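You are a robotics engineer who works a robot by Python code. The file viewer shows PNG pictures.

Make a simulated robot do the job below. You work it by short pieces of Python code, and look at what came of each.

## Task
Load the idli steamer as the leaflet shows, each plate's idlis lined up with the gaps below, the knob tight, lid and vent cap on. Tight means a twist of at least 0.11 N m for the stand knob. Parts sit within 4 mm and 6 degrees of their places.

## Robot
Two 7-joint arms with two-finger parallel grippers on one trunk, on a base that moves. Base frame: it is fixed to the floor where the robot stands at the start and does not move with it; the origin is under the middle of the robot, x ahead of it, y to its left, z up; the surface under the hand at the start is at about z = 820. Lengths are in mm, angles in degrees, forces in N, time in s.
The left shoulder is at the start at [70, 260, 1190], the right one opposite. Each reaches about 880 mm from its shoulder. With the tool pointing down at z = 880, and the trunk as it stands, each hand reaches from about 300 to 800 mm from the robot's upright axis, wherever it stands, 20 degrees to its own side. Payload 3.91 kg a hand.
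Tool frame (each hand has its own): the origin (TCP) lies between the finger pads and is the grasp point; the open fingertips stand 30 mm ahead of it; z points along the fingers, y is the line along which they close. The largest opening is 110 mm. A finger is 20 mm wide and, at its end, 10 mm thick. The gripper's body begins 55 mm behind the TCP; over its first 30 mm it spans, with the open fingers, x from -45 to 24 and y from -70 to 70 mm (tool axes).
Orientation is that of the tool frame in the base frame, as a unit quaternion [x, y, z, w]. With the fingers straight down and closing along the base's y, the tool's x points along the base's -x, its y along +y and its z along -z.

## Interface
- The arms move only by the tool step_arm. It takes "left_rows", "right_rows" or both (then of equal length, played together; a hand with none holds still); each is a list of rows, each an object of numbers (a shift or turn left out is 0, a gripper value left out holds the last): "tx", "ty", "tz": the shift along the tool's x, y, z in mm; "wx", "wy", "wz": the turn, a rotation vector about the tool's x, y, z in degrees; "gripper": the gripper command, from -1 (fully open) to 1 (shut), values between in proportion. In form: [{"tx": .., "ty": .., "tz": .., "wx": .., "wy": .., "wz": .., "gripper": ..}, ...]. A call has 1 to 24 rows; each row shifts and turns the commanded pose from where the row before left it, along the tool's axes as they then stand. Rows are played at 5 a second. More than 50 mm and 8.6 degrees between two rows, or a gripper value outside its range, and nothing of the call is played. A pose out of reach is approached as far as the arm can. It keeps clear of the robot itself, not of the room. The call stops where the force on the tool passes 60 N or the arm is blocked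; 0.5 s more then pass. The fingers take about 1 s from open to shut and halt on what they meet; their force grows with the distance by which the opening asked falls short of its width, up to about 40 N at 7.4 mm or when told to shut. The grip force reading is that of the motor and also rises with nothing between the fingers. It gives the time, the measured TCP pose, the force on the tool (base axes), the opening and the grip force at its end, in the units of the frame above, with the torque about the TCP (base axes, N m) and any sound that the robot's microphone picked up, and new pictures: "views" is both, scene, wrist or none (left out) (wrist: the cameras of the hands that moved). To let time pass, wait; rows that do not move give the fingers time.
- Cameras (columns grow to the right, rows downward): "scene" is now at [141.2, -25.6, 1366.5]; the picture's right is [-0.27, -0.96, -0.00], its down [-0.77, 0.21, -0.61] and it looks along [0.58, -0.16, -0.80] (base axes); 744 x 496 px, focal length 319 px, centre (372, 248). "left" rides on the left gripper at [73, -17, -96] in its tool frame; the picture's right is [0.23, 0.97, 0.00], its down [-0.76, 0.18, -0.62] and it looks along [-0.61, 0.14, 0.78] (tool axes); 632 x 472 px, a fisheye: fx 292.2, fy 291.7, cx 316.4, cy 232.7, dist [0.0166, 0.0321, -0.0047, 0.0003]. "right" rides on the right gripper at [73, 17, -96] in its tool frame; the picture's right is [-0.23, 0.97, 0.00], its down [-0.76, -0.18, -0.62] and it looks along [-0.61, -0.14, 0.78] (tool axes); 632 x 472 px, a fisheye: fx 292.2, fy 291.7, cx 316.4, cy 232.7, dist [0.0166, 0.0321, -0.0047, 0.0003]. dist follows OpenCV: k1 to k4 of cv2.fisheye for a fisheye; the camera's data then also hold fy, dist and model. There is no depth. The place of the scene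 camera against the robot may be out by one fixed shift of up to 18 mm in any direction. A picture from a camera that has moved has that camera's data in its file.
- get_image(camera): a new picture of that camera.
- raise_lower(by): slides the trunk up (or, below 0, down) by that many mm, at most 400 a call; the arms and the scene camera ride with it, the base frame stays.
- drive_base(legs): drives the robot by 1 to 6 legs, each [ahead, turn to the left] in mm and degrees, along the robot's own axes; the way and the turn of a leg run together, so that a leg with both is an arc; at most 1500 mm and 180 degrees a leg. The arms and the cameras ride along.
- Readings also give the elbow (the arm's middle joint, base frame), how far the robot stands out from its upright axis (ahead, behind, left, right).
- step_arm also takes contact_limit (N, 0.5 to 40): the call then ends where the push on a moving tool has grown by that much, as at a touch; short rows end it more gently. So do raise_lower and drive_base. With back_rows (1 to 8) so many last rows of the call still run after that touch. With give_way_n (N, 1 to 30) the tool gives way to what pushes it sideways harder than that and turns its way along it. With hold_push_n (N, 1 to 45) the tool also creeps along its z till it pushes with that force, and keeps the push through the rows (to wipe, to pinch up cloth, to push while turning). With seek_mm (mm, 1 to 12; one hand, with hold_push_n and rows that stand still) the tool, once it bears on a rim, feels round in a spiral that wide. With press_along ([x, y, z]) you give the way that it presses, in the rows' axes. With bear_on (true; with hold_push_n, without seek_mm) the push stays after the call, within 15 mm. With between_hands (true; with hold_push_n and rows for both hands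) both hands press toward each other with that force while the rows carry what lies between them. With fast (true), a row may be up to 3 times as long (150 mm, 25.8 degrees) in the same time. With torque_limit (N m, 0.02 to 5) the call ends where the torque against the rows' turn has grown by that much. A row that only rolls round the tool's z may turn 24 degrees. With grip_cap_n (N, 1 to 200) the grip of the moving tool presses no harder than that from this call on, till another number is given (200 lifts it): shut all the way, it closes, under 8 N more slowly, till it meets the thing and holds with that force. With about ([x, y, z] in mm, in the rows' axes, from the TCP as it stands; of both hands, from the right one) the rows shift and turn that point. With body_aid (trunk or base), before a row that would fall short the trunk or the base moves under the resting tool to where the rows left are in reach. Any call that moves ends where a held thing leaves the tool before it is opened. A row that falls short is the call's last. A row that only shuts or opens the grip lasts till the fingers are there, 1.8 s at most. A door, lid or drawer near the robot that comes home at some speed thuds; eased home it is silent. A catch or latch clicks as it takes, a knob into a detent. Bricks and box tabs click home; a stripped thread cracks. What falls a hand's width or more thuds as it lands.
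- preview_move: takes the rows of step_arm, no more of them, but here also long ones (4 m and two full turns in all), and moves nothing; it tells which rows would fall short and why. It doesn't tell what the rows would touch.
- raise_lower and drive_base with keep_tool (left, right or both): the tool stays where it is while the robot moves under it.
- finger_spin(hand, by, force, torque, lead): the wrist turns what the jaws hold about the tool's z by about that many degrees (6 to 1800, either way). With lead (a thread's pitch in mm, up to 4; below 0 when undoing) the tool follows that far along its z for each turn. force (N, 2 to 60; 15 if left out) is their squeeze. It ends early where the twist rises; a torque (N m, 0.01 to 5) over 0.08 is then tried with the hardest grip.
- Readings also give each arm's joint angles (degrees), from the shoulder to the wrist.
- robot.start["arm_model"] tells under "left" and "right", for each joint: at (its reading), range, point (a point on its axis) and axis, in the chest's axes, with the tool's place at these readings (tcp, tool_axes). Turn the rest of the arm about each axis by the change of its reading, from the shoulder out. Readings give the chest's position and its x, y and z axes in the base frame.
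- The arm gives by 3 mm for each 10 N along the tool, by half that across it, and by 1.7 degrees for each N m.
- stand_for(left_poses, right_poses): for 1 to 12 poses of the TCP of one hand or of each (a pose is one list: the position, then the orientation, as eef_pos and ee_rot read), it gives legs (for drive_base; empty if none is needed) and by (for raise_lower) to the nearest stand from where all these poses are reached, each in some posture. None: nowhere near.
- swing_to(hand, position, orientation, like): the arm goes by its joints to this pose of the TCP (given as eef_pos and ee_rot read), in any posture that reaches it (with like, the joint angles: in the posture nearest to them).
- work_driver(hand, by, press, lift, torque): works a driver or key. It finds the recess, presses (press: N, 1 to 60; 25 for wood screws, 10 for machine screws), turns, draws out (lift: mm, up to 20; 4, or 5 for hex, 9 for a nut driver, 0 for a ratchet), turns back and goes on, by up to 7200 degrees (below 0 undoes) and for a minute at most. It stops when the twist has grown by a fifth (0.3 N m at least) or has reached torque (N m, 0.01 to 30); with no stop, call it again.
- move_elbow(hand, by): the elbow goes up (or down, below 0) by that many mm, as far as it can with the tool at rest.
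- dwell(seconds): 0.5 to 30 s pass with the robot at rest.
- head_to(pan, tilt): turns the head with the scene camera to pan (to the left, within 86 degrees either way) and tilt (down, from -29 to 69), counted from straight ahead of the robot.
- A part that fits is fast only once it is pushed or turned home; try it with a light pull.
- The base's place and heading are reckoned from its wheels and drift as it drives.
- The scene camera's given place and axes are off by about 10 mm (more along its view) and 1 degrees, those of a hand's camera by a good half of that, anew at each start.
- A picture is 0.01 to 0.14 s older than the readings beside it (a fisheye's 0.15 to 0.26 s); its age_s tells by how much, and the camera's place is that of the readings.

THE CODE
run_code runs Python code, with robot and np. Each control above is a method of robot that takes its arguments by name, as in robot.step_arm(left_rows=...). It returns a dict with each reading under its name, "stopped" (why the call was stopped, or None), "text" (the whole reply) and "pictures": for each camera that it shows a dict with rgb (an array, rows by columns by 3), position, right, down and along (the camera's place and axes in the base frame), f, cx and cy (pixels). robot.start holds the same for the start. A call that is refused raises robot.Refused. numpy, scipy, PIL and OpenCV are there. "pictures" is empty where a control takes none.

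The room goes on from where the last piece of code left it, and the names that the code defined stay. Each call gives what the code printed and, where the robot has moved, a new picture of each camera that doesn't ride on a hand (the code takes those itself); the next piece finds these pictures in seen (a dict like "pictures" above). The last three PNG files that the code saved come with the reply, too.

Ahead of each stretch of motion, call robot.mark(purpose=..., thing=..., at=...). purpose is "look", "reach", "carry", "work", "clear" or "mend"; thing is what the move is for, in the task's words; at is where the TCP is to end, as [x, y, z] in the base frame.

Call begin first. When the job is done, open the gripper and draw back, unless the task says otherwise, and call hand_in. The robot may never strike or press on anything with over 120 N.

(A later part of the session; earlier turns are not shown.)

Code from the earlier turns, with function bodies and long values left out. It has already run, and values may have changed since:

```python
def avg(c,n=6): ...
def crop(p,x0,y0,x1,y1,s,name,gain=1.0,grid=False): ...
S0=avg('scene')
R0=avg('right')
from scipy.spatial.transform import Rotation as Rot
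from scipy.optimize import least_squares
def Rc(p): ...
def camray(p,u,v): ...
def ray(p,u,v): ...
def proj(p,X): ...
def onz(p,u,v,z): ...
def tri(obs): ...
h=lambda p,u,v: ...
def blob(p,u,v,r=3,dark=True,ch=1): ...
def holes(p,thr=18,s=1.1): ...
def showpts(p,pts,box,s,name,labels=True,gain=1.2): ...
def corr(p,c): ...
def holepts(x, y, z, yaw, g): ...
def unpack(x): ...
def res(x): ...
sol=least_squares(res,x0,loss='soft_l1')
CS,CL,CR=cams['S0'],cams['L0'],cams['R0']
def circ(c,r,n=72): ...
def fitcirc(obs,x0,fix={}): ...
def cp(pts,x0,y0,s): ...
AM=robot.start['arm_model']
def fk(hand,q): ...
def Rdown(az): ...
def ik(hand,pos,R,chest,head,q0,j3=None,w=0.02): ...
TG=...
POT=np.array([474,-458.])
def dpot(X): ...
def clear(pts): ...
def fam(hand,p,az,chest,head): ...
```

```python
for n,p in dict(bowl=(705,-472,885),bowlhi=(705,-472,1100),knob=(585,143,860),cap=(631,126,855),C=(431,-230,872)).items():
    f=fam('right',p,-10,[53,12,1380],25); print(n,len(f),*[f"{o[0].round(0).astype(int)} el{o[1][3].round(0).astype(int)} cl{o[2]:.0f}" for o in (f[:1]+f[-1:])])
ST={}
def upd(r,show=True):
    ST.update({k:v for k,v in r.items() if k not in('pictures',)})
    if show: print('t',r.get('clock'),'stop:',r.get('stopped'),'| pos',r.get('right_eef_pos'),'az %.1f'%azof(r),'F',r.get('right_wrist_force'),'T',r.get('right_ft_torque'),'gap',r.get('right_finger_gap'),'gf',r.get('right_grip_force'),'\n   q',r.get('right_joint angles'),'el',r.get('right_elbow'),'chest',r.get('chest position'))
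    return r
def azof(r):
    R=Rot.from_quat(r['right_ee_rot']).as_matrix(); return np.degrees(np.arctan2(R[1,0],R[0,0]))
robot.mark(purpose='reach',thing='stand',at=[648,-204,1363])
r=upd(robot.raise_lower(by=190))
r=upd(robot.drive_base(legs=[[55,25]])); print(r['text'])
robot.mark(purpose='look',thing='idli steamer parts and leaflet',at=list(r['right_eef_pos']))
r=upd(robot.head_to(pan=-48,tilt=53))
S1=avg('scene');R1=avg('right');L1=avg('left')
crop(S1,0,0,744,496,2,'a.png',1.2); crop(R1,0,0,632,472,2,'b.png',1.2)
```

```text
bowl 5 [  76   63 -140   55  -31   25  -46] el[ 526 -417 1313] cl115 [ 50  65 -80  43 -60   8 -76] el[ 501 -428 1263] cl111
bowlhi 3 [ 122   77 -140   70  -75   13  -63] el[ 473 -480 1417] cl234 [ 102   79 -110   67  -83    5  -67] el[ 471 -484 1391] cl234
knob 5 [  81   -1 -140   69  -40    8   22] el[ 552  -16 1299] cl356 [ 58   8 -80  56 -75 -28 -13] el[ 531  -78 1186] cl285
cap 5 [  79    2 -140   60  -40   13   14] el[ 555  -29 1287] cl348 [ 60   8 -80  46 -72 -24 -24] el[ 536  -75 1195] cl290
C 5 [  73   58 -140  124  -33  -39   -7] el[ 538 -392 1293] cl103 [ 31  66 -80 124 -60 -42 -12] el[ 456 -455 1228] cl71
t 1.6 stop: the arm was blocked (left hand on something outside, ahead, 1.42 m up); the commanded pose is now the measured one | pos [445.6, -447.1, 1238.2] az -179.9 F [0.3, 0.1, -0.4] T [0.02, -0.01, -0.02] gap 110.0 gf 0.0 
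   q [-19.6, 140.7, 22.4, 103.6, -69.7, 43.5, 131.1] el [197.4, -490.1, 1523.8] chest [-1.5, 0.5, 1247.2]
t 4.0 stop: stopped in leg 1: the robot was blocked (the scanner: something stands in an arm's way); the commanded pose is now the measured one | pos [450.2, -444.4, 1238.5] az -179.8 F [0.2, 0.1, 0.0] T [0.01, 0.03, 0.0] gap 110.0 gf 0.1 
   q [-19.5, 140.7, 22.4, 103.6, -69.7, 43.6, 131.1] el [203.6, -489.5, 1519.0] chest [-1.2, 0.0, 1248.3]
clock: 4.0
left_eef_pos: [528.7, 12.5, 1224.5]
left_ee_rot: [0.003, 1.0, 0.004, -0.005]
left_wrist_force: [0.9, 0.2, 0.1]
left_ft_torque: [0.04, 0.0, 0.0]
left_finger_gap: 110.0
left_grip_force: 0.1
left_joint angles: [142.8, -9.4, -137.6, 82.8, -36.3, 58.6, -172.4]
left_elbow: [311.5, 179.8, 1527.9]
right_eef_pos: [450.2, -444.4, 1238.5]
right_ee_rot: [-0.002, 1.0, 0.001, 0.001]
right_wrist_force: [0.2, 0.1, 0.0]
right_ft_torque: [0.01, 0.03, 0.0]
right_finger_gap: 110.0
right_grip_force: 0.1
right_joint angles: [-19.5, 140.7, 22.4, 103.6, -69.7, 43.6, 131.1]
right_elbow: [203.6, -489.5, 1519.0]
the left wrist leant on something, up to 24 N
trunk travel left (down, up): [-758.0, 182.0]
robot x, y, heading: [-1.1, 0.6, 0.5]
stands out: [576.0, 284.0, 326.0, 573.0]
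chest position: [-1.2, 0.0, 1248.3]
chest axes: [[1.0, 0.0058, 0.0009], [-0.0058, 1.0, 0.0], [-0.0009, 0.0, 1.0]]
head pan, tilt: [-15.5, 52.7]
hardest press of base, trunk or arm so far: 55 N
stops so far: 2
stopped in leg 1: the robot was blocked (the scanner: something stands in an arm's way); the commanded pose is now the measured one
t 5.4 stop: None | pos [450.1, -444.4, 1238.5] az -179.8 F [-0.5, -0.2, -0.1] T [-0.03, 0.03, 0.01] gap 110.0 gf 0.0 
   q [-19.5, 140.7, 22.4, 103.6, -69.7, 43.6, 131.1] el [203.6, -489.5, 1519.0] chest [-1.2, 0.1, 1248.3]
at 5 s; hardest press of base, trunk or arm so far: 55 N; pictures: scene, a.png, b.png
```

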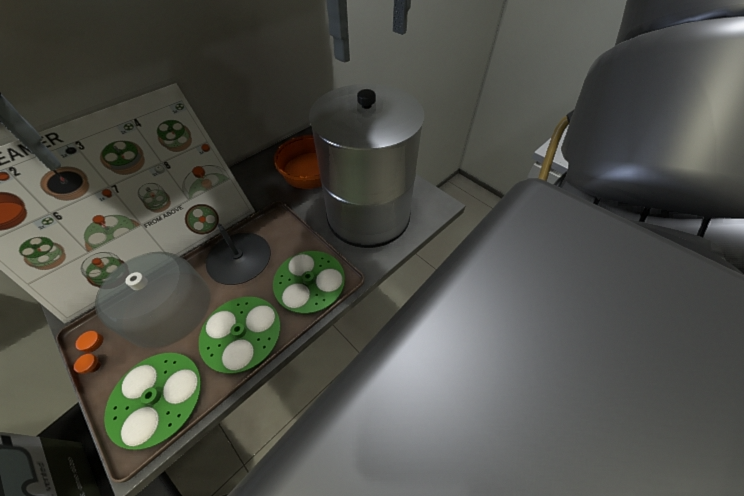

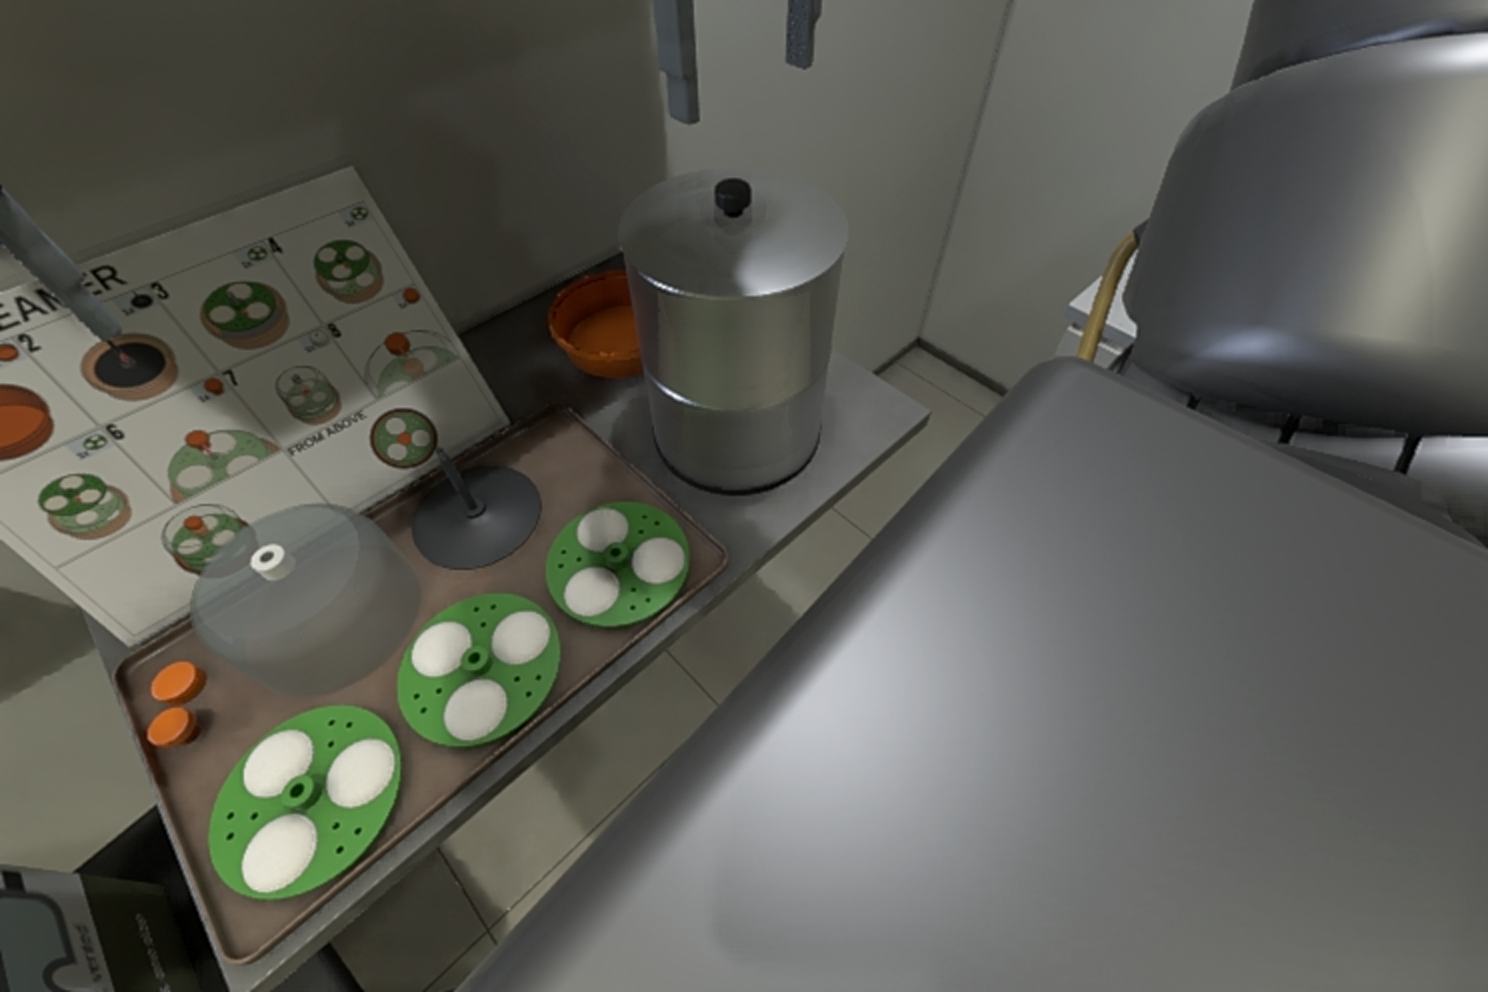

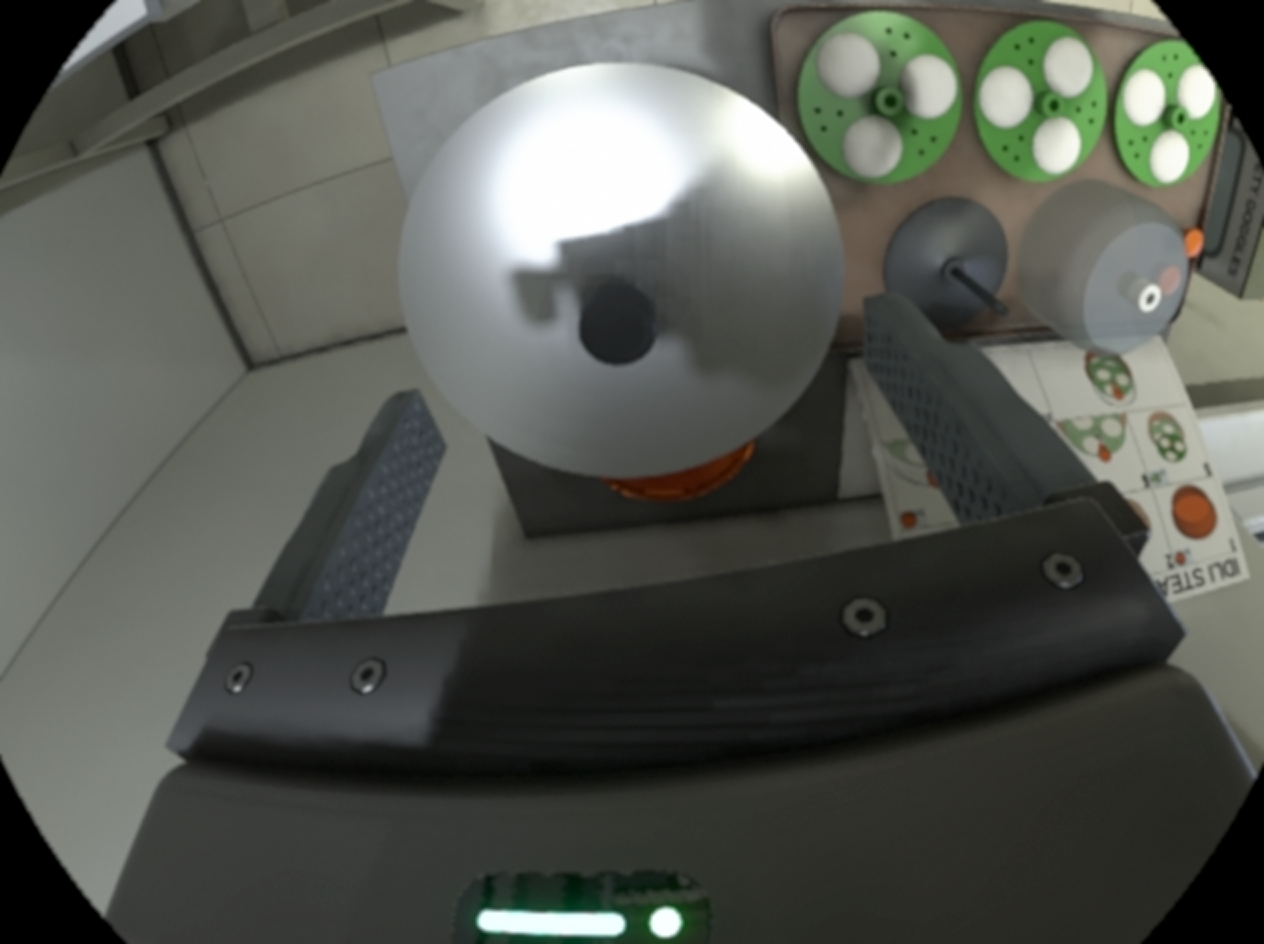

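```python
robot.mark(purpose='look',thing='obstacle above the counter',at=list(ST['right_eef_pos']))
r=upd(robot.head_to(pan=-12,tilt=5))
S2=avg('scene',3)
crop(S2,0,0,744,496,2,'a.png',1.5); print({k:v for k,v in S2.items() if k!='rgb'})
crop(L1,0,0,632,472,2,'b.png',1.3)
```

```text
t 7.0 stop: None | pos [450.1, -444.4, 1238.5] az -179.8 F [-0.4, -0.9, 0.5] T [0.02, -0.01, -0.02] gap 110.0 gf 0.0 
   q [-19.5, 140.7, 22.4, 103.6, -69.7, 43.6, 131.1] el [203.6, -489.5, 1519.0] chest [-1.2, 0.1, 1248.3]
{'position': array([ 171.9,  -24.9, 1521.5]), 'right': array([-0.2 , -0.98, -0.  ]), 'down': array([-0.09,  0.02, -1.  ]), 'along': array([ 0.98, -0.2 , -0.09]), 'f': 319.0, 'cx': 372.0, 'cy': 248.0, 'age_s': 0.043}
at 7 s; hardest press of base, trunk or arm so far: 55 N; pictures: scene, a.png, b.png
```

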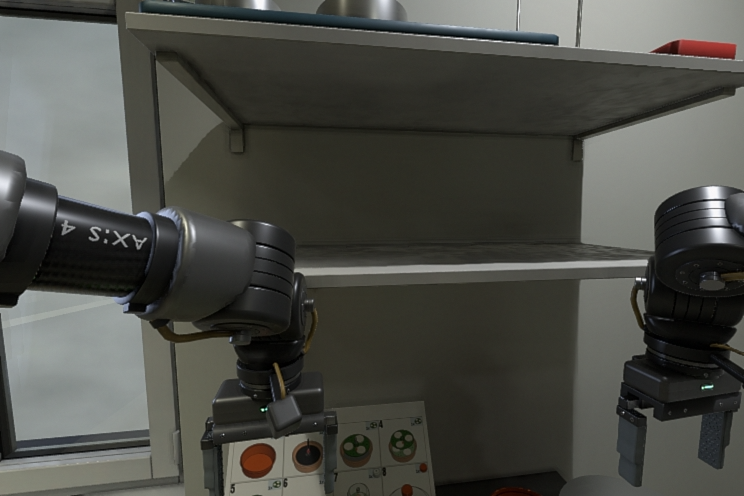

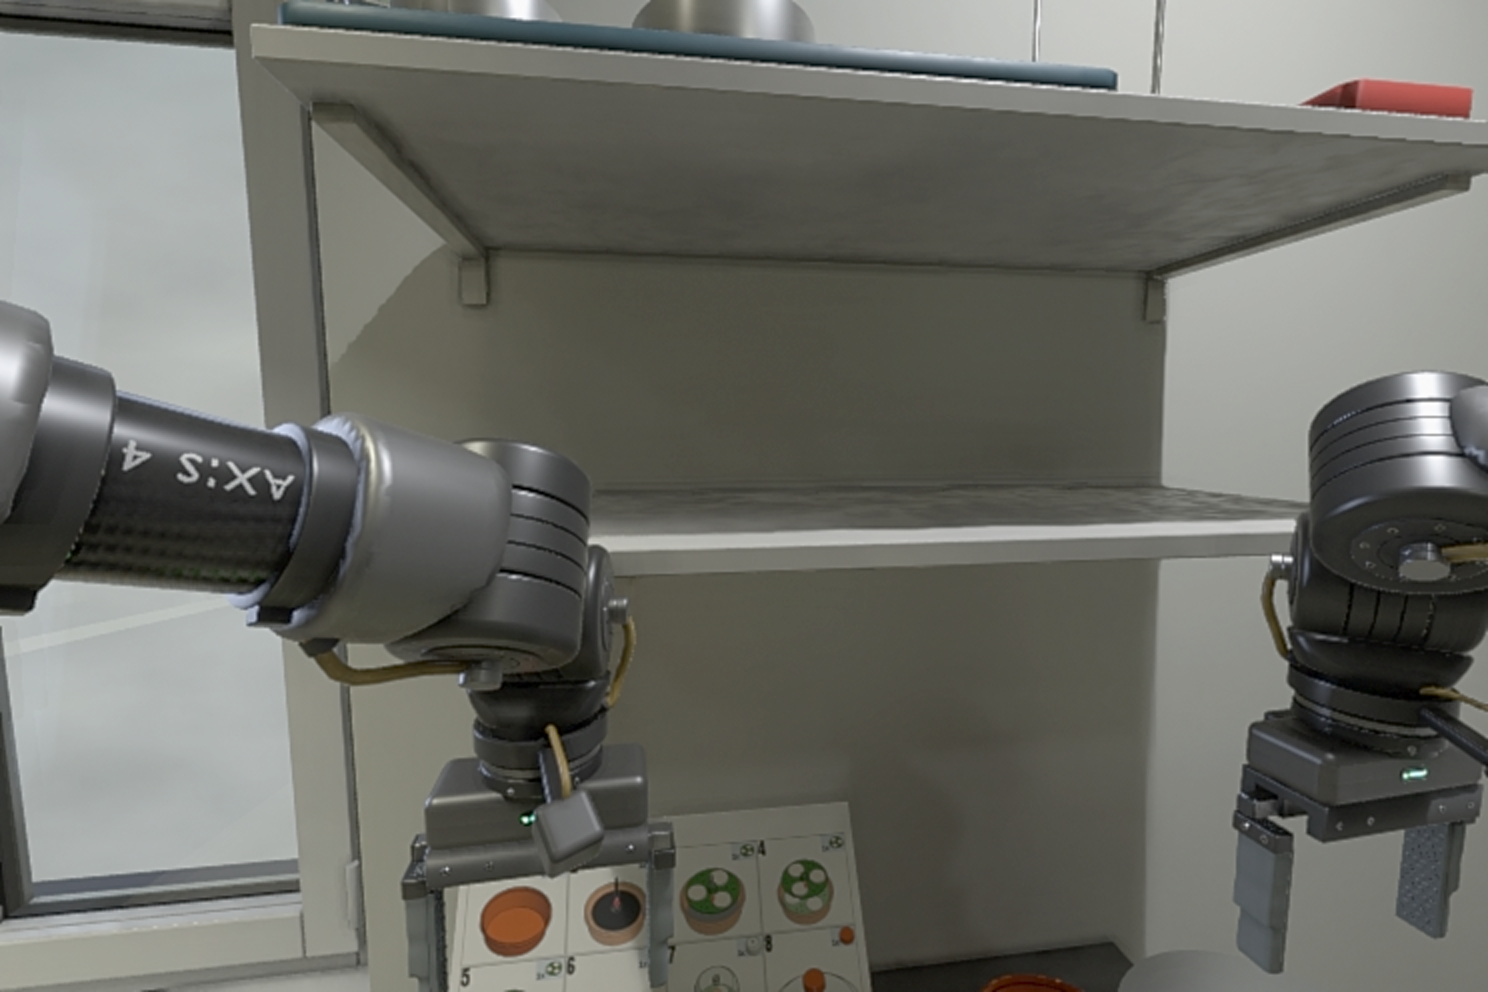

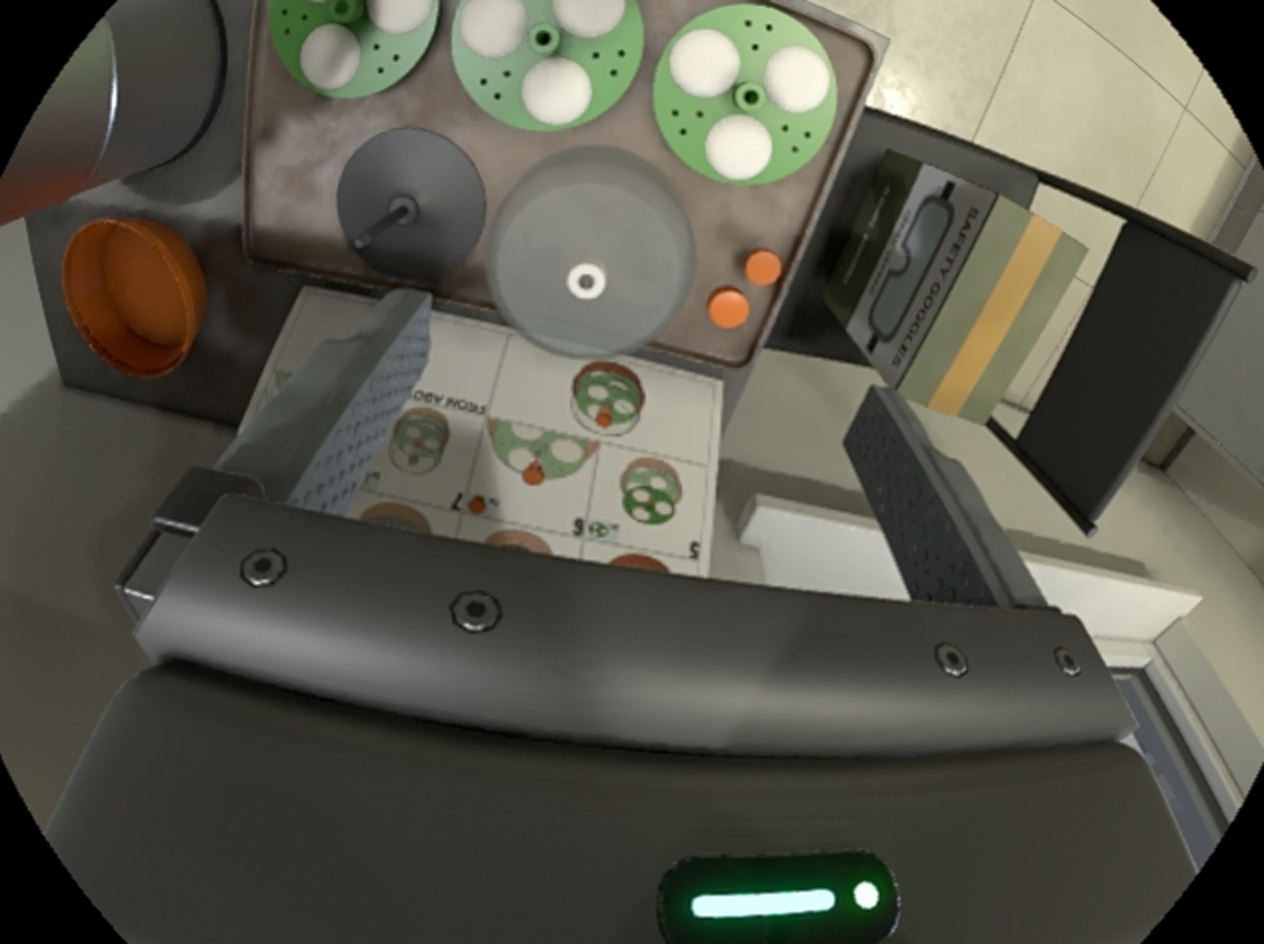

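```python
c0=sol.x[:6]
CS2=corr(S2,c0); 
wn=np.array([np.cos(np.radians(-4.2)),np.sin(np.radians(-4.2)),0]); wd=wn@[877,-376,0]
def onwall(p,u,v,off=0):
    o,d=ray(p,u,v); return o+d*(wd-off-wn@o)/(wn@d)
for n,uv in dict(backR=(1162,487),backL=(600,492),upR=(1165,272),upL=(488,250),tab=(1112,942)).items(): print(n,onwall(CS2,uv[0]/2,uv[1]/2))
zs=onwall(CS2,581,243.5)[2]
for uv in [(600,535),(900,529),(1295,520)]: 
    X=onz(CS2,uv[0]/2,uv[1]/2,zs); print('front top',X,wd-wn@X)
for off in (280,300,320,340):
    print(off,[onwall(CS2,uv[0]/2,uv[1]/2,off) for uv in [(600,535),(615,577),(1295,520),(1280,553),(253,25),(253,57)]])
# table edge direction
print(np.degrees(np.arctan2(361.9-311.8,191+639.8)))
for hnd in ('left','right'):
    pts,t,R=fk(hnd,ST[hnd+'_joint angles']); print(hnd,pts+ST['chest position'])
    print(proj(CS2,pts[3:]+ST['chest position'])*2)
crop(S2,130,170,430,496,4,'a.png',1.5); crop(S2,300,385,460,496,8,'b.png',1.4); crop(S1,0,80,260,300,6,'c.png',1.4)
```

```text
backR [ 853.49 -696.14 1438.41]
backL [ 903.55  -14.49 1440.48]
upR [ 854.61 -680.9  1696.81]
upL [ 911.51   93.89 1695.25]
tab [ 855.54 -668.17  829.5 ]
front top [ 619.    -20.11 1438.41] 283.3719320791265
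front top [ 603.36 -229.38 1438.41] 283.6459708845167
front top [ 584.5  -553.84 1438.41] 278.6845920716552
280 [array([ 622.39,  -20.03, 1437.87]), array([ 621.7 ,  -29.41, 1408.59]), array([ 583.3 , -552.27, 1438.62]), array([ 584.09, -541.57, 1412.65]), array([ 636.56,  172.99, 1746.13]), array([ 636.66,  174.28, 1728.33])]
300 [array([ 602.3 ,  -20.51, 1441.11]), array([ 601.64,  -29.45, 1413.18]), array([ 565.  , -528.35, 1441.84]), array([ 565.75, -518.14, 1417.05]), array([ 615.82,  163.67, 1735.25]), array([ 615.91,  164.9 , 1718.26])]
320 [array([ 582.21,  -20.98, 1444.36]), array([ 581.58,  -29.49, 1417.77]), array([ 546.71, -504.42, 1445.05]), array([ 547.42, -494.7 , 1421.45]), array([ 595.08,  154.35, 1724.36]), array([ 595.17,  155.52, 1708.2 ])]
340 [array([ 562.12,  -21.45, 1447.6 ]), array([ 561.53,  -29.54, 1422.35]), array([ 528.41, -480.5 , 1448.26]), array([ 529.09, -471.27, 1425.86]), array([ 574.35,  145.03, 1713.48]), array([ 574.43,  146.14, 1698.13])]
3.450946783773563
left [[  68.6   188.1  1248.3 ]
 [  68.6   260.5  1248.3 ]
 [ 136.34  242.02 1337.56]
 [ 310.5   178.19 1529.14]
 [ 464.25   17.8  1455.37]
 [ 529.24    8.74 1414.13]
 [ 528.61    9.07 1359.13]]
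[[-1094.49   264.86]
 [  499.43   557.07]
 [  541.86   609.19]
 [  544.4    709.33]]
right [[  68.6  -187.4  1248.4 ]
 [  68.6  -259.8  1248.4 ]
 [  97.88 -331.74 1331.27]
 [ 195.84 -490.3  1522.01]
 [ 411.22 -406.09 1485.35]
 [ 446.4  -446.45 1429.24]
 [ 446.43 -446.41 1374.24]]
[[3565.8   346.32]
 [1434.41  480.31]
 [1398.47  577.23]
 [1387.81  675.04]]
at 7 s; hardest press of base, trunk or arm so far: 55 N; pictures: a.png, b.png, c.png
```

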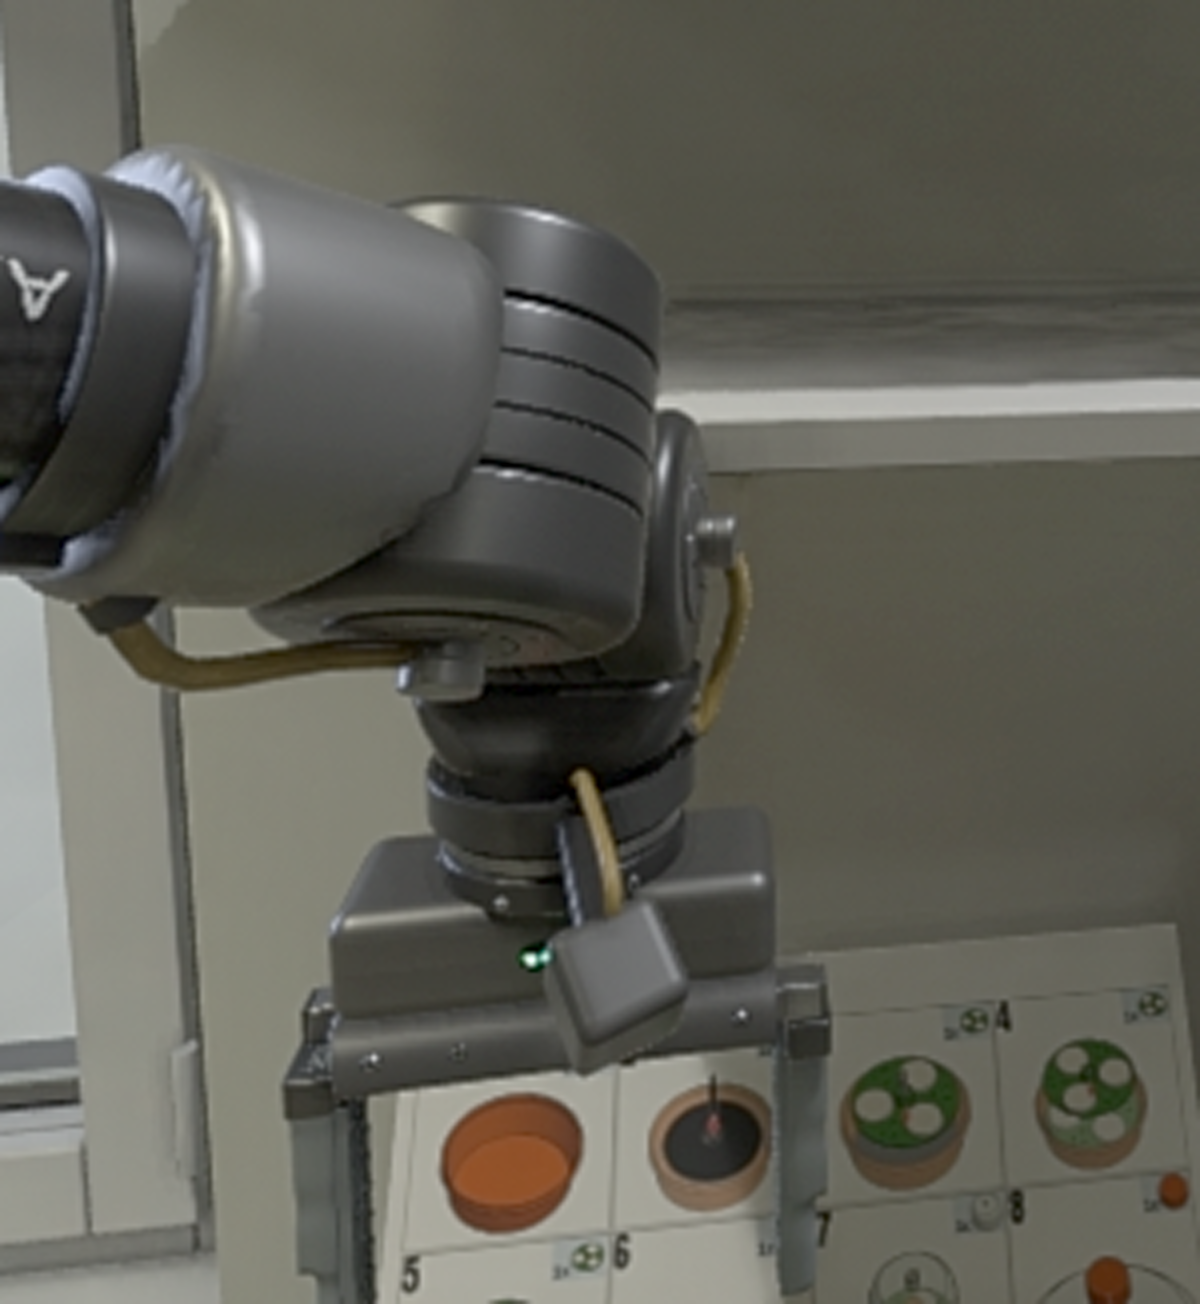

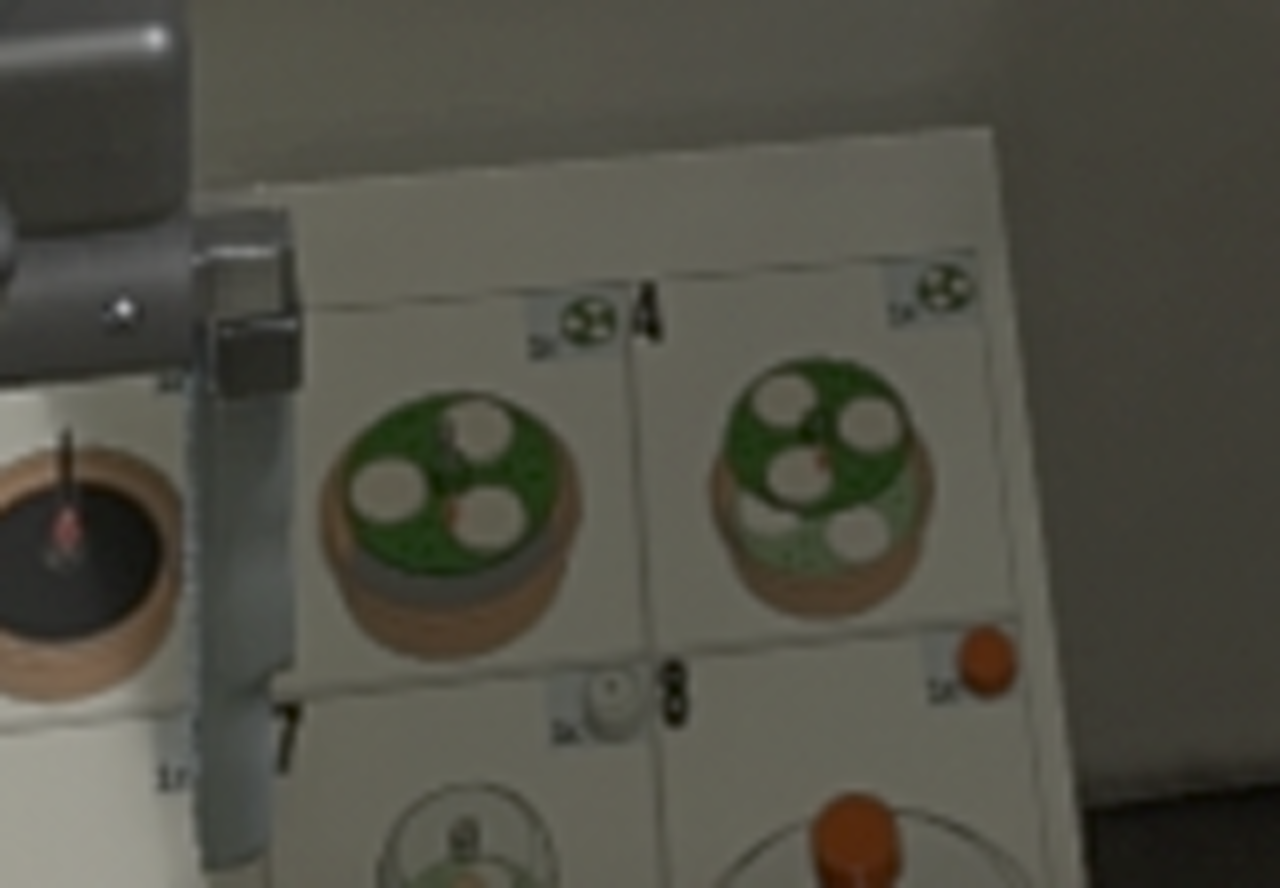

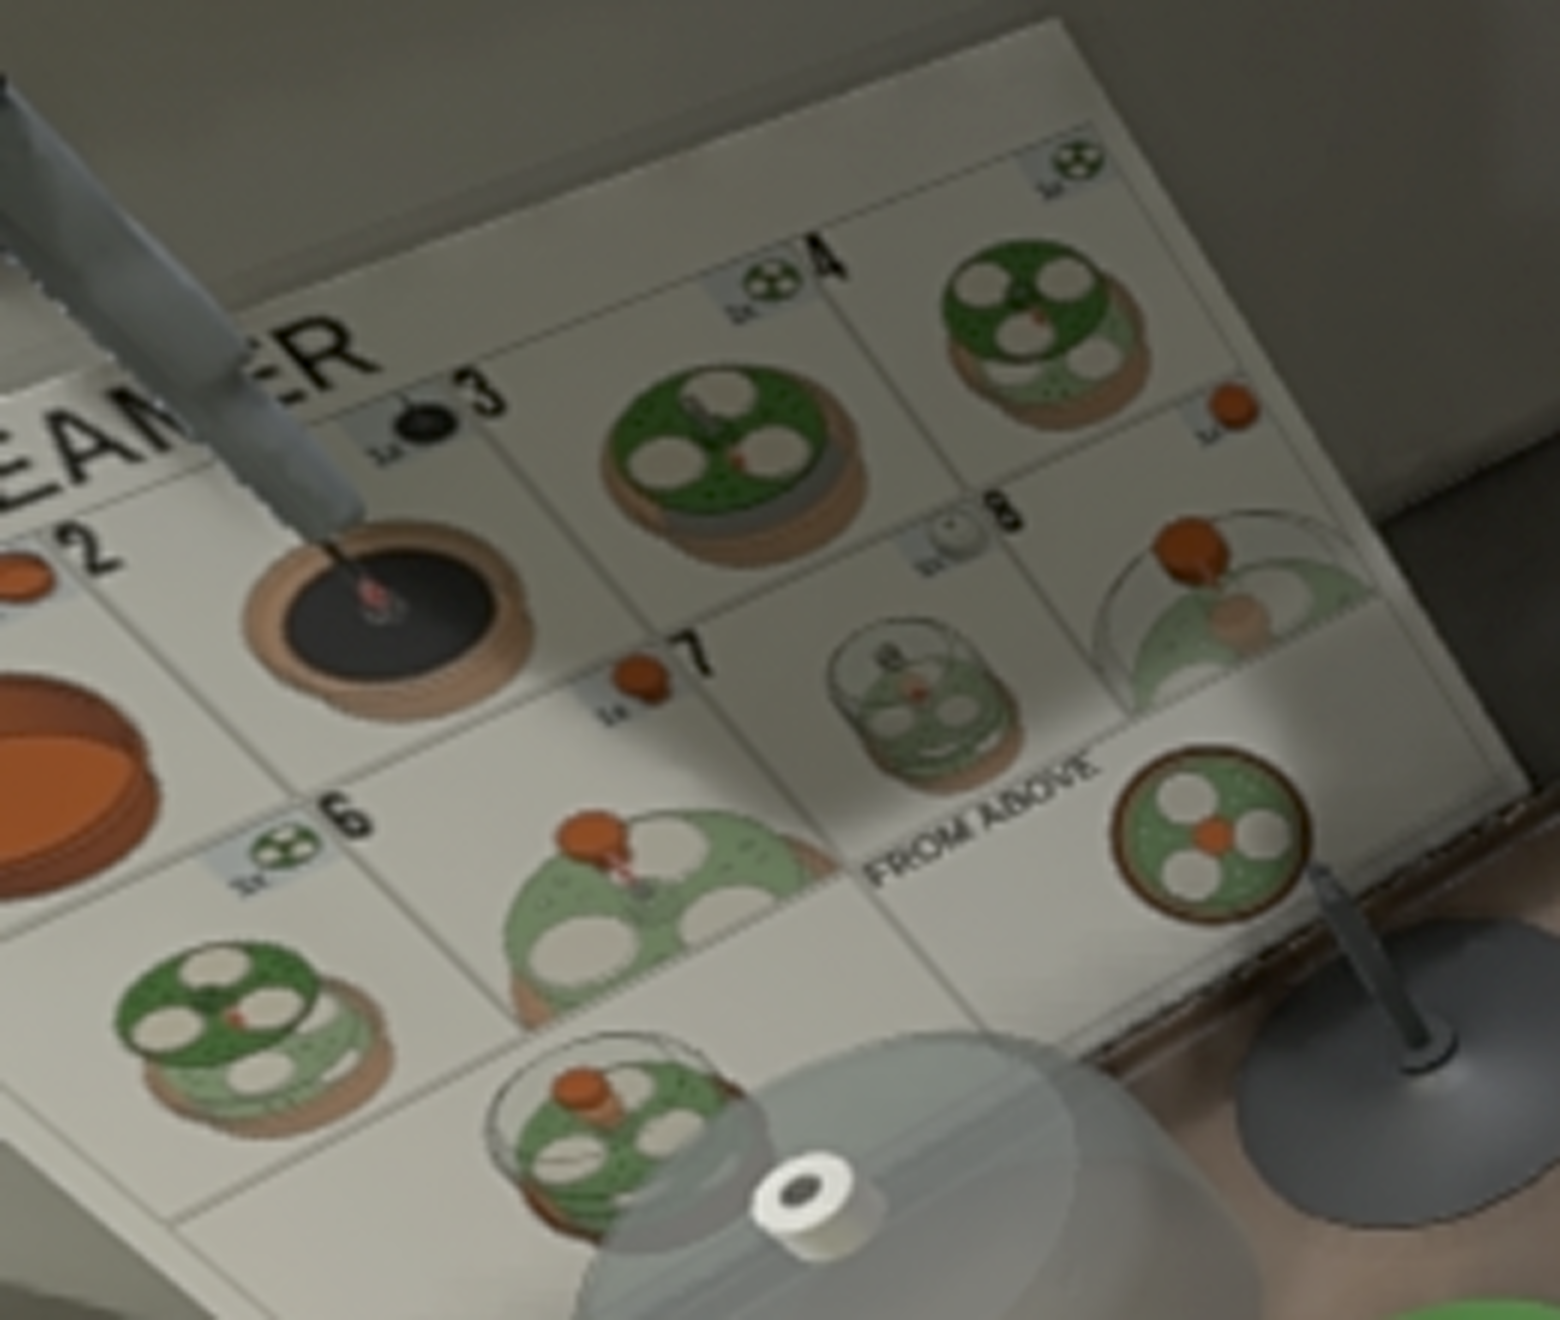

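```python
def rodr(a,th):
    K=np.array([[0,-a[2],a[1]],[a[2],0,-a[0]],[-a[1],a[0],0]]); return np.eye(3)+np.sin(th)[:,None,None]*K+(1-np.cos(th))[:,None,None]*(K@K)
def fkb(hand,Q):
    m=AM[hand]; N=len(Q); R=np.tile(np.eye(3),(N,1,1)); t=np.zeros((N,3)); pts=[];axs=[]
    for i in range(7):
        p=np.array(m['point'][i]); a=np.array(m['axis'][i]); a=a/np.linalg.norm(a)
        pts.append(R@p+t); axs.append(R@a)
        Ri=rodr(a,np.radians(Q[:,i]-m['at'][i])); t=t+np.einsum('nij,nj->ni',R,p-Ri@p); R=R@Ri
    return np.stack(pts,1),np.stack(axs,1),R@np.array(m['tcp'])+t,R@np.array(m['tool_axes']).T
def ikb(hand,p,R,Q,it=40):
    rg=np.array(AM[hand]['range']); Q=Q.copy()
    for k in range(it):
        pts,ax,t,Rt=fkb(hand,Q)
        e=np.c_[p-t,Rot.from_matrix(R@Rt.transpose(0,2,1)).as_rotvec()*200]
        J=np.concatenate([np.cross(ax,t[:,None]-pts),ax*200],2).transpose(0,2,1)
        for rep in range(2):
            dq=np.degrees(np.einsum('nji,nj->ni',J,np.linalg.solve(J@J.transpose(0,2,1)+np.eye(6)*25,e[...,None])[...,0]))
            if rep==0: J=J*~(((Q<=rg[:,0]+1e-6)&(dq<0))|((Q>=rg[:,1]-1e-6)&(dq>0)))[:,None,:]
        dq*=np.minimum(1,20/np.maximum(np.abs(dq).max(1),1e-9))[:,None]; Q=np.clip(Q+dq,rg[:,0],rg[:,1])
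    return Q,np.linalg.norm(e,axis=1)
def spheres(pts,ax):
    out=[];rad=[]
    for s in np.linspace(.3,1,5): out.append(pts[:,1]+(pts[:,3]-pts[:,1])*s); rad.append(57)
    for s,r in((.2,50),(.35,36),(.5,36),(.65,47),(.82,47)): out.append(pts[:,3]+(pts[:,4]-pts[:,3])*s); rad.append(r)
    for s in(-18,18): out.append(pts[:,4]+ax[:,4]*s); rad.append(52)
    out.append(pts[:,5]); rad.append(52); out.append(pts[:,6]); rad.append(42)
    return np.stack(out,1),np.array(rad)
def dshelf(X):
    dx=np.maximum(578+0.073*X[...,1]-X[...,0],0); dz=np.maximum(np.maximum(1412-X[...,2],X[...,2]-1446),0); dy=np.maximum(X[...,1]-190,0)
    return np.sqrt(dx**2+dz**2+dy**2)
def dpot2(X):
    r=np.hypot(X[...,0]-474,X[...,1]+458); z=X[...,2]
    return np.minimum(np.hypot(np.maximum(r-103,0),np.maximum(z-1092,0)),np.hypot(np.maximum(r-18,0),np.maximum(z-1125,0)))
def armclear(hand,Q,chest,hd):
    Rb=Rot.from_euler('z',hd,degrees=True).as_matrix(); pts,ax,t,Rt=fkb(hand,np.atleast_2d(np.array(Q,float))); X,rad=spheres(pts,ax); X=X@Rb.T+chest
    return (dshelf(X)-rad).min(1),(dpot2(X)-rad).min(1),pts[:,3]@Rb.T+chest,t@Rb.T+chest
rng=np.random.default_rng(0)
SEED=np.c_[rng.uniform(30,140,40),rng.uniform(0,85,40),rng.uniform(-147,-60,40),rng.uniform(40,130,40),rng.uniform(-84,-30,40),rng.uniform(-30,30,40),np.zeros(40)]
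def family(hand,p,R,chest,hd,seed=SEED):
    Rb=Rot.from_euler('z',hd,degrees=True).as_matrix(); Q,e=ikb(hand,Rb.T@(np.array(p)-chest),Rb.T@R,seed)
    Q=Q[(e<1)&(Q[:,2]<0)]
    if len(Q)==0: return None
    Q=Q[np.argsort(Q[:,4])]; return (Q,)+armclear(hand,Q,chest,hd)
KP=dict(stand=(594,-167,905),standhi=(594,-167,1000),C=(431,-230,872),B=(440,-70,872),A=(450,89,872),knob=(585,143,860),cap=(631,126,855),lid=(598,-2,952),lidup=(598,-60,1000),mid=(656,-339,1000),bowl=(705,-472,885),b1000=(705,-472,1005),b1085=(705,-472,1085))
import time; t0=time.time()
for bx,hd,cz in [(53,25,1250),(53,25,1190),(100,20,1250),(100,20,1190),(130,12,1250),(130,12,1190),(130,12,1300)]:
    ch=np.array([bx,bx*np.tan(np.radians(hd/2)),cz]); s=f'{bx},{hd},{cz}: '
    for n,p in KP.items():
        f=family('right',p,Rdown(-10),ch,hd)
        s+=f'{n} -- | ' if f is None else f'{n} sh{f[1].min():.0f}..{f[1].max():.0f} pot{f[2].min():.0f}..{f[2].max():.0f} | '
    print(s)
print(time.time()-t0)
print(armclear('left',ST['left_joint angles'],np.array(ST['chest position']),0.4))
```

```text
53,25,1250: stand sh28..154 pot52..158 | standhi sh-28..65 pot120..174 | C -- | B sh56..175 pot99..207 | A sh26..177 pot190..261 | knob sh51..188 pot192..247 | cap sh81..192 pot185..231 | lid sh-11..110 pot148..219 | lidup sh-42..66 pot150..214 | mid sh61..83 pot80..80 | bowl sh97..170 pot14..62 | b1000 sh66..78 pot95..95 | b1085 -- | 
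53,25,1190: stand sh50..157 pot47..126 | standhi sh7..73 pot105..151 | C -- | B -- | A sh37..188 pot177..240 | knob sh66..199 pot177..219 | cap sh93..202 pot170..205 | lid sh10..115 pot130..184 | lidup sh-19..73 pot128..178 | mid sh90..90 pot80..80 | bowl sh139..189 pot-5..42 | b1000 -- | b1085 sh13..13 pot139..139 | 
100,20,1250: stand sh25..148 pot53..160 | standhi sh-40..65 pot123..174 | C -- | B sh60..169 pot125..207 | A sh20..174 pot188..256 | knob sh52..182 pot183..232 | cap sh54..184 pot175..229 | lid sh-28..109 pot149..214 | lidup sh-50..65 pot150..205 | mid sh39..77 pot80..80 | bowl sh87..166 pot21..67 | b1000 sh60..77 pot95..95 | b1085 -- | 
100,20,1190: stand sh43..157 pot48..124 | standhi sh-30..73 pot103..157 | C -- | B -- | A sh27..185 pot173..238 | knob sh44..195 pot168..215 | cap sh68..199 pot160..199 | lid sh-4..115 pot129..177 | lidup sh-56..73 pot125..180 | mid sh74..87 pot80..80 | bowl sh131..187 pot0..45 | b1000 -- | b1085 -- | 
130,12,1250: stand sh20..147 pot55..159 | standhi sh-50..65 pot123..174 | C -- | B sh43..169 pot117..203 | A sh26..175 pot176..236 | knob sh44..185 pot174..228 | cap sh57..187 pot166..217 | lid sh-57..109 pot143..221 | lidup sh-57..65 pot146..212 | mid sh1..73 pot80..80 | bowl sh72..171 pot22..70 | b1000 sh35..75 pot95..95 | b1085 sh-1..6 pot139..139 | 
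130,12,1190: stand sh36..157 pot48..122 | standhi sh-41..73 pot97..155 | C -- | B -- | A sh34..186 pot158..215 | knob sh50..196 pot156..205 | cap sh63..199 pot150..191 | lid sh-42..115 pot120..184 | lidup sh-50..73 pot118..167 | mid sh35..82 pot80..80 | bowl sh106..185 pot1..60 | b1000 sh64..82 pot88..95 | b1085 -- | 
130,12,1300: stand sh10..139 pot54..160 | standhi sh-57..61 pot135..174 | C sh93..178 pot-3..67 | B sh57..157 pot110..221 | A sh26..164 pot187..257 | knob sh45..174 pot189..249 | cap sh60..168 pot186..239 | lid sh-57..98 pot158..248 | lidup sh-57..60 pot165..244 | mid sh-26..68 pot80..80 | bowl sh47..144 pot45..75 | b1000 sh8..72 pot95..95 | b1085 sh-21..1 pot139..139 | 
2.3494937419891357
(array([-2.26]), array([415.1]), array([[ 309.25,  180.36, 1529.14]]), array([[ 526.85,   13.47, 1224.15]]))
at 7 s; hardest press of base, trunk or arm so far: 55 N; pictures: none, as the robot has not moved
```

```python
q0=np.array(ST['right_joint angles']); ch=np.array(ST['chest position'])
def swingsim(q0,q1,ch,hd,verbose=False):
    s=np.linspace(0,1,21)[:,None]; Q=q0+(q1-q0)*s
    sh,po,el,t=armclear('right',Q,ch,hd); _,_,_,Rt=fkb('right',Q); Rb=Rot.from_euler('z',hd,degrees=True).as_matrix(); Rt=Rb@Rt
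    G=np.array([[0,60,30],[0,-60,30],[-45,75,-60],[-45,-75,-60],[25,75,-60],[25,-75,-60],[90,17,-96],[0,0,-100]])
    X=t[:,None]+np.einsum('nij,kj->nki',Rt,G)
    d=t[-1]-t[0]; u=np.clip((t-t[0])@d/(d@d),0,1); dev=np.linalg.norm(t-t[0]-u[:,None]*d,axis=1)
    if verbose:
        for i in range(21): print(t[i].round(0),'z',Rt[i][:,2].round(2),'el',el[i].round(0),'sh%.0f pot%.0f g%.0f %.0f'%(sh[i],po[i],dpot2(X[i]).min(),dshelf(X[i]).min()))
    return 'dev %.0f zmin %.0f shelf %.0f pot %.0f grip-pot %.0f grip-shelf %.0f'%(dev.max(),t[:,2].min(),sh.min(),po.min(),dpot2(X).min(),dshelf(X).min())
for p in [(420,-200,1100),(450,-150,1080),(400,-300,1200),(380,-400,1240),(480,-167,1050)]:
    f=family('right',p,Rdown(-30),ch,0.4)
    if f is None: print(p,None); continue
    for i in (0,len(f[0])//2,-1): print(p,f[0][i].round(0),f[3][i].round(0),swingsim(q0,f[0][i],ch,0.4))
print(robot.preview_move(right_rows=[{'tx':-50,'ty':250,'tz':50}])['text'])
```

```text
(420, -200, 1100) [113.  33. -95. 128. -84.  20.  36.] [ 381. -436. 1375.] dev 178 zmin 1049 shelf 44 pot 20 grip-pot 0 grip-shelf 120
(420, -200, 1100) [115.  33. -99. 128. -80.  20.  36.] [ 377. -435. 1388.] dev 176 zmin 1050 shelf 44 pot 20 grip-pot 0 grip-shelf 120
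(420, -200, 1100) [ 144.   15. -147.  129.  -33.   22.   38.] [ 309. -342. 1532.] dev 162 zmin 1053 shelf 44 pot -2 grip-pot 0 grip-shelf 120
(450, -150, 1080) [109.  24. -95. 119. -84.  16.  35.] [ 411. -385. 1359.] dev 191 zmin 1025 shelf 44 pot -7 grip-pot 0 grip-shelf 120
(450, -150, 1080) [111.  24. -99. 119. -81.  17.  35.] [ 408. -384. 1371.] dev 189 zmin 1026 shelf 44 pot -7 grip-pot 0 grip-shelf 120
(450, -150, 1080) [ 132.   15. -132.  121.  -46.   21.   39.] [ 362. -334. 1480.] dev 173 zmin 1039 shelf 44 pot -18 grip-pot 0 grip-shelf 120
(400, -300, 1200) [ 138.   46. -109.  127.  -84.   36.   18.] [ 270. -509. 1454.] dev 164 zmin 1110 shelf 44 pot 72 grip-pot 0 grip-shelf 120
(400, -300, 1200) [ 141.   45. -114.  127.  -80.   36.   18.] [ 262. -505. 1466.] dev 163 zmin 1109 shelf 44 pot 68 grip-pot 0 grip-shelf 120
(400, -300, 1200) [ 160.   33. -147.  128.  -51.   38.   20.] [ 209. -449. 1547.] dev 157 zmin 1096 shelf 44 pot 35 grip-pot 0 grip-shelf 120
(380, -400, 1240) [ 162.   50. -137.  121.  -84.   41.   -5.] [ 173. -537. 1486.] dev 177 zmin 1108 shelf 44 pot 76 grip-pot 0 grip-shelf 120
(380, -400, 1240) [ 163.   50. -139.  121.  -83.   41.   -5.] [ 171. -535. 1489.] dev 177 zmin 1107 shelf 44 pot 74 grip-pot 0 grip-shelf 120
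(380, -400, 1240) [ 167.   46. -147.  122.  -76.   43.   -4.] [ 159. -521. 1509.] dev 175 zmin 1102 shelf 44 pot 61 grip-pot 0 grip-shelf 120
(480, -167, 1050) [105.  26. -98. 112. -84.  12.  26.] [ 415. -394. 1333.] dev 207 zmin 996 shelf 44 pot -31 grip-pot 0 grip-shelf 120
(480, -167, 1050) [ 106.   26. -100.  112.  -81.   12.   27.] [ 413. -393. 1343.] dev 206 zmin 997 shelf 44 pot -31 grip-pot 0 grip-shelf 120
(480, -167, 1050) [ 123.   19. -128.  115.  -54.   18.   31.] [ 387. -357. 1433.] dev 192 zmin 1007 shelf 44 pot -37 grip-pot 0 grip-shelf 120
right hand would fall short: row 1 (row 1: joint 2, 5 at its end (1 is at the shoulder); short by 62.0 mm and 0.0 degrees; another posture of the arm reaches the last pose; with body_aid the robot looks for a place from which the rows are in reach)
at 7 s; hardest press of base, trunk or arm so far: 55 N; pictures: scene
```

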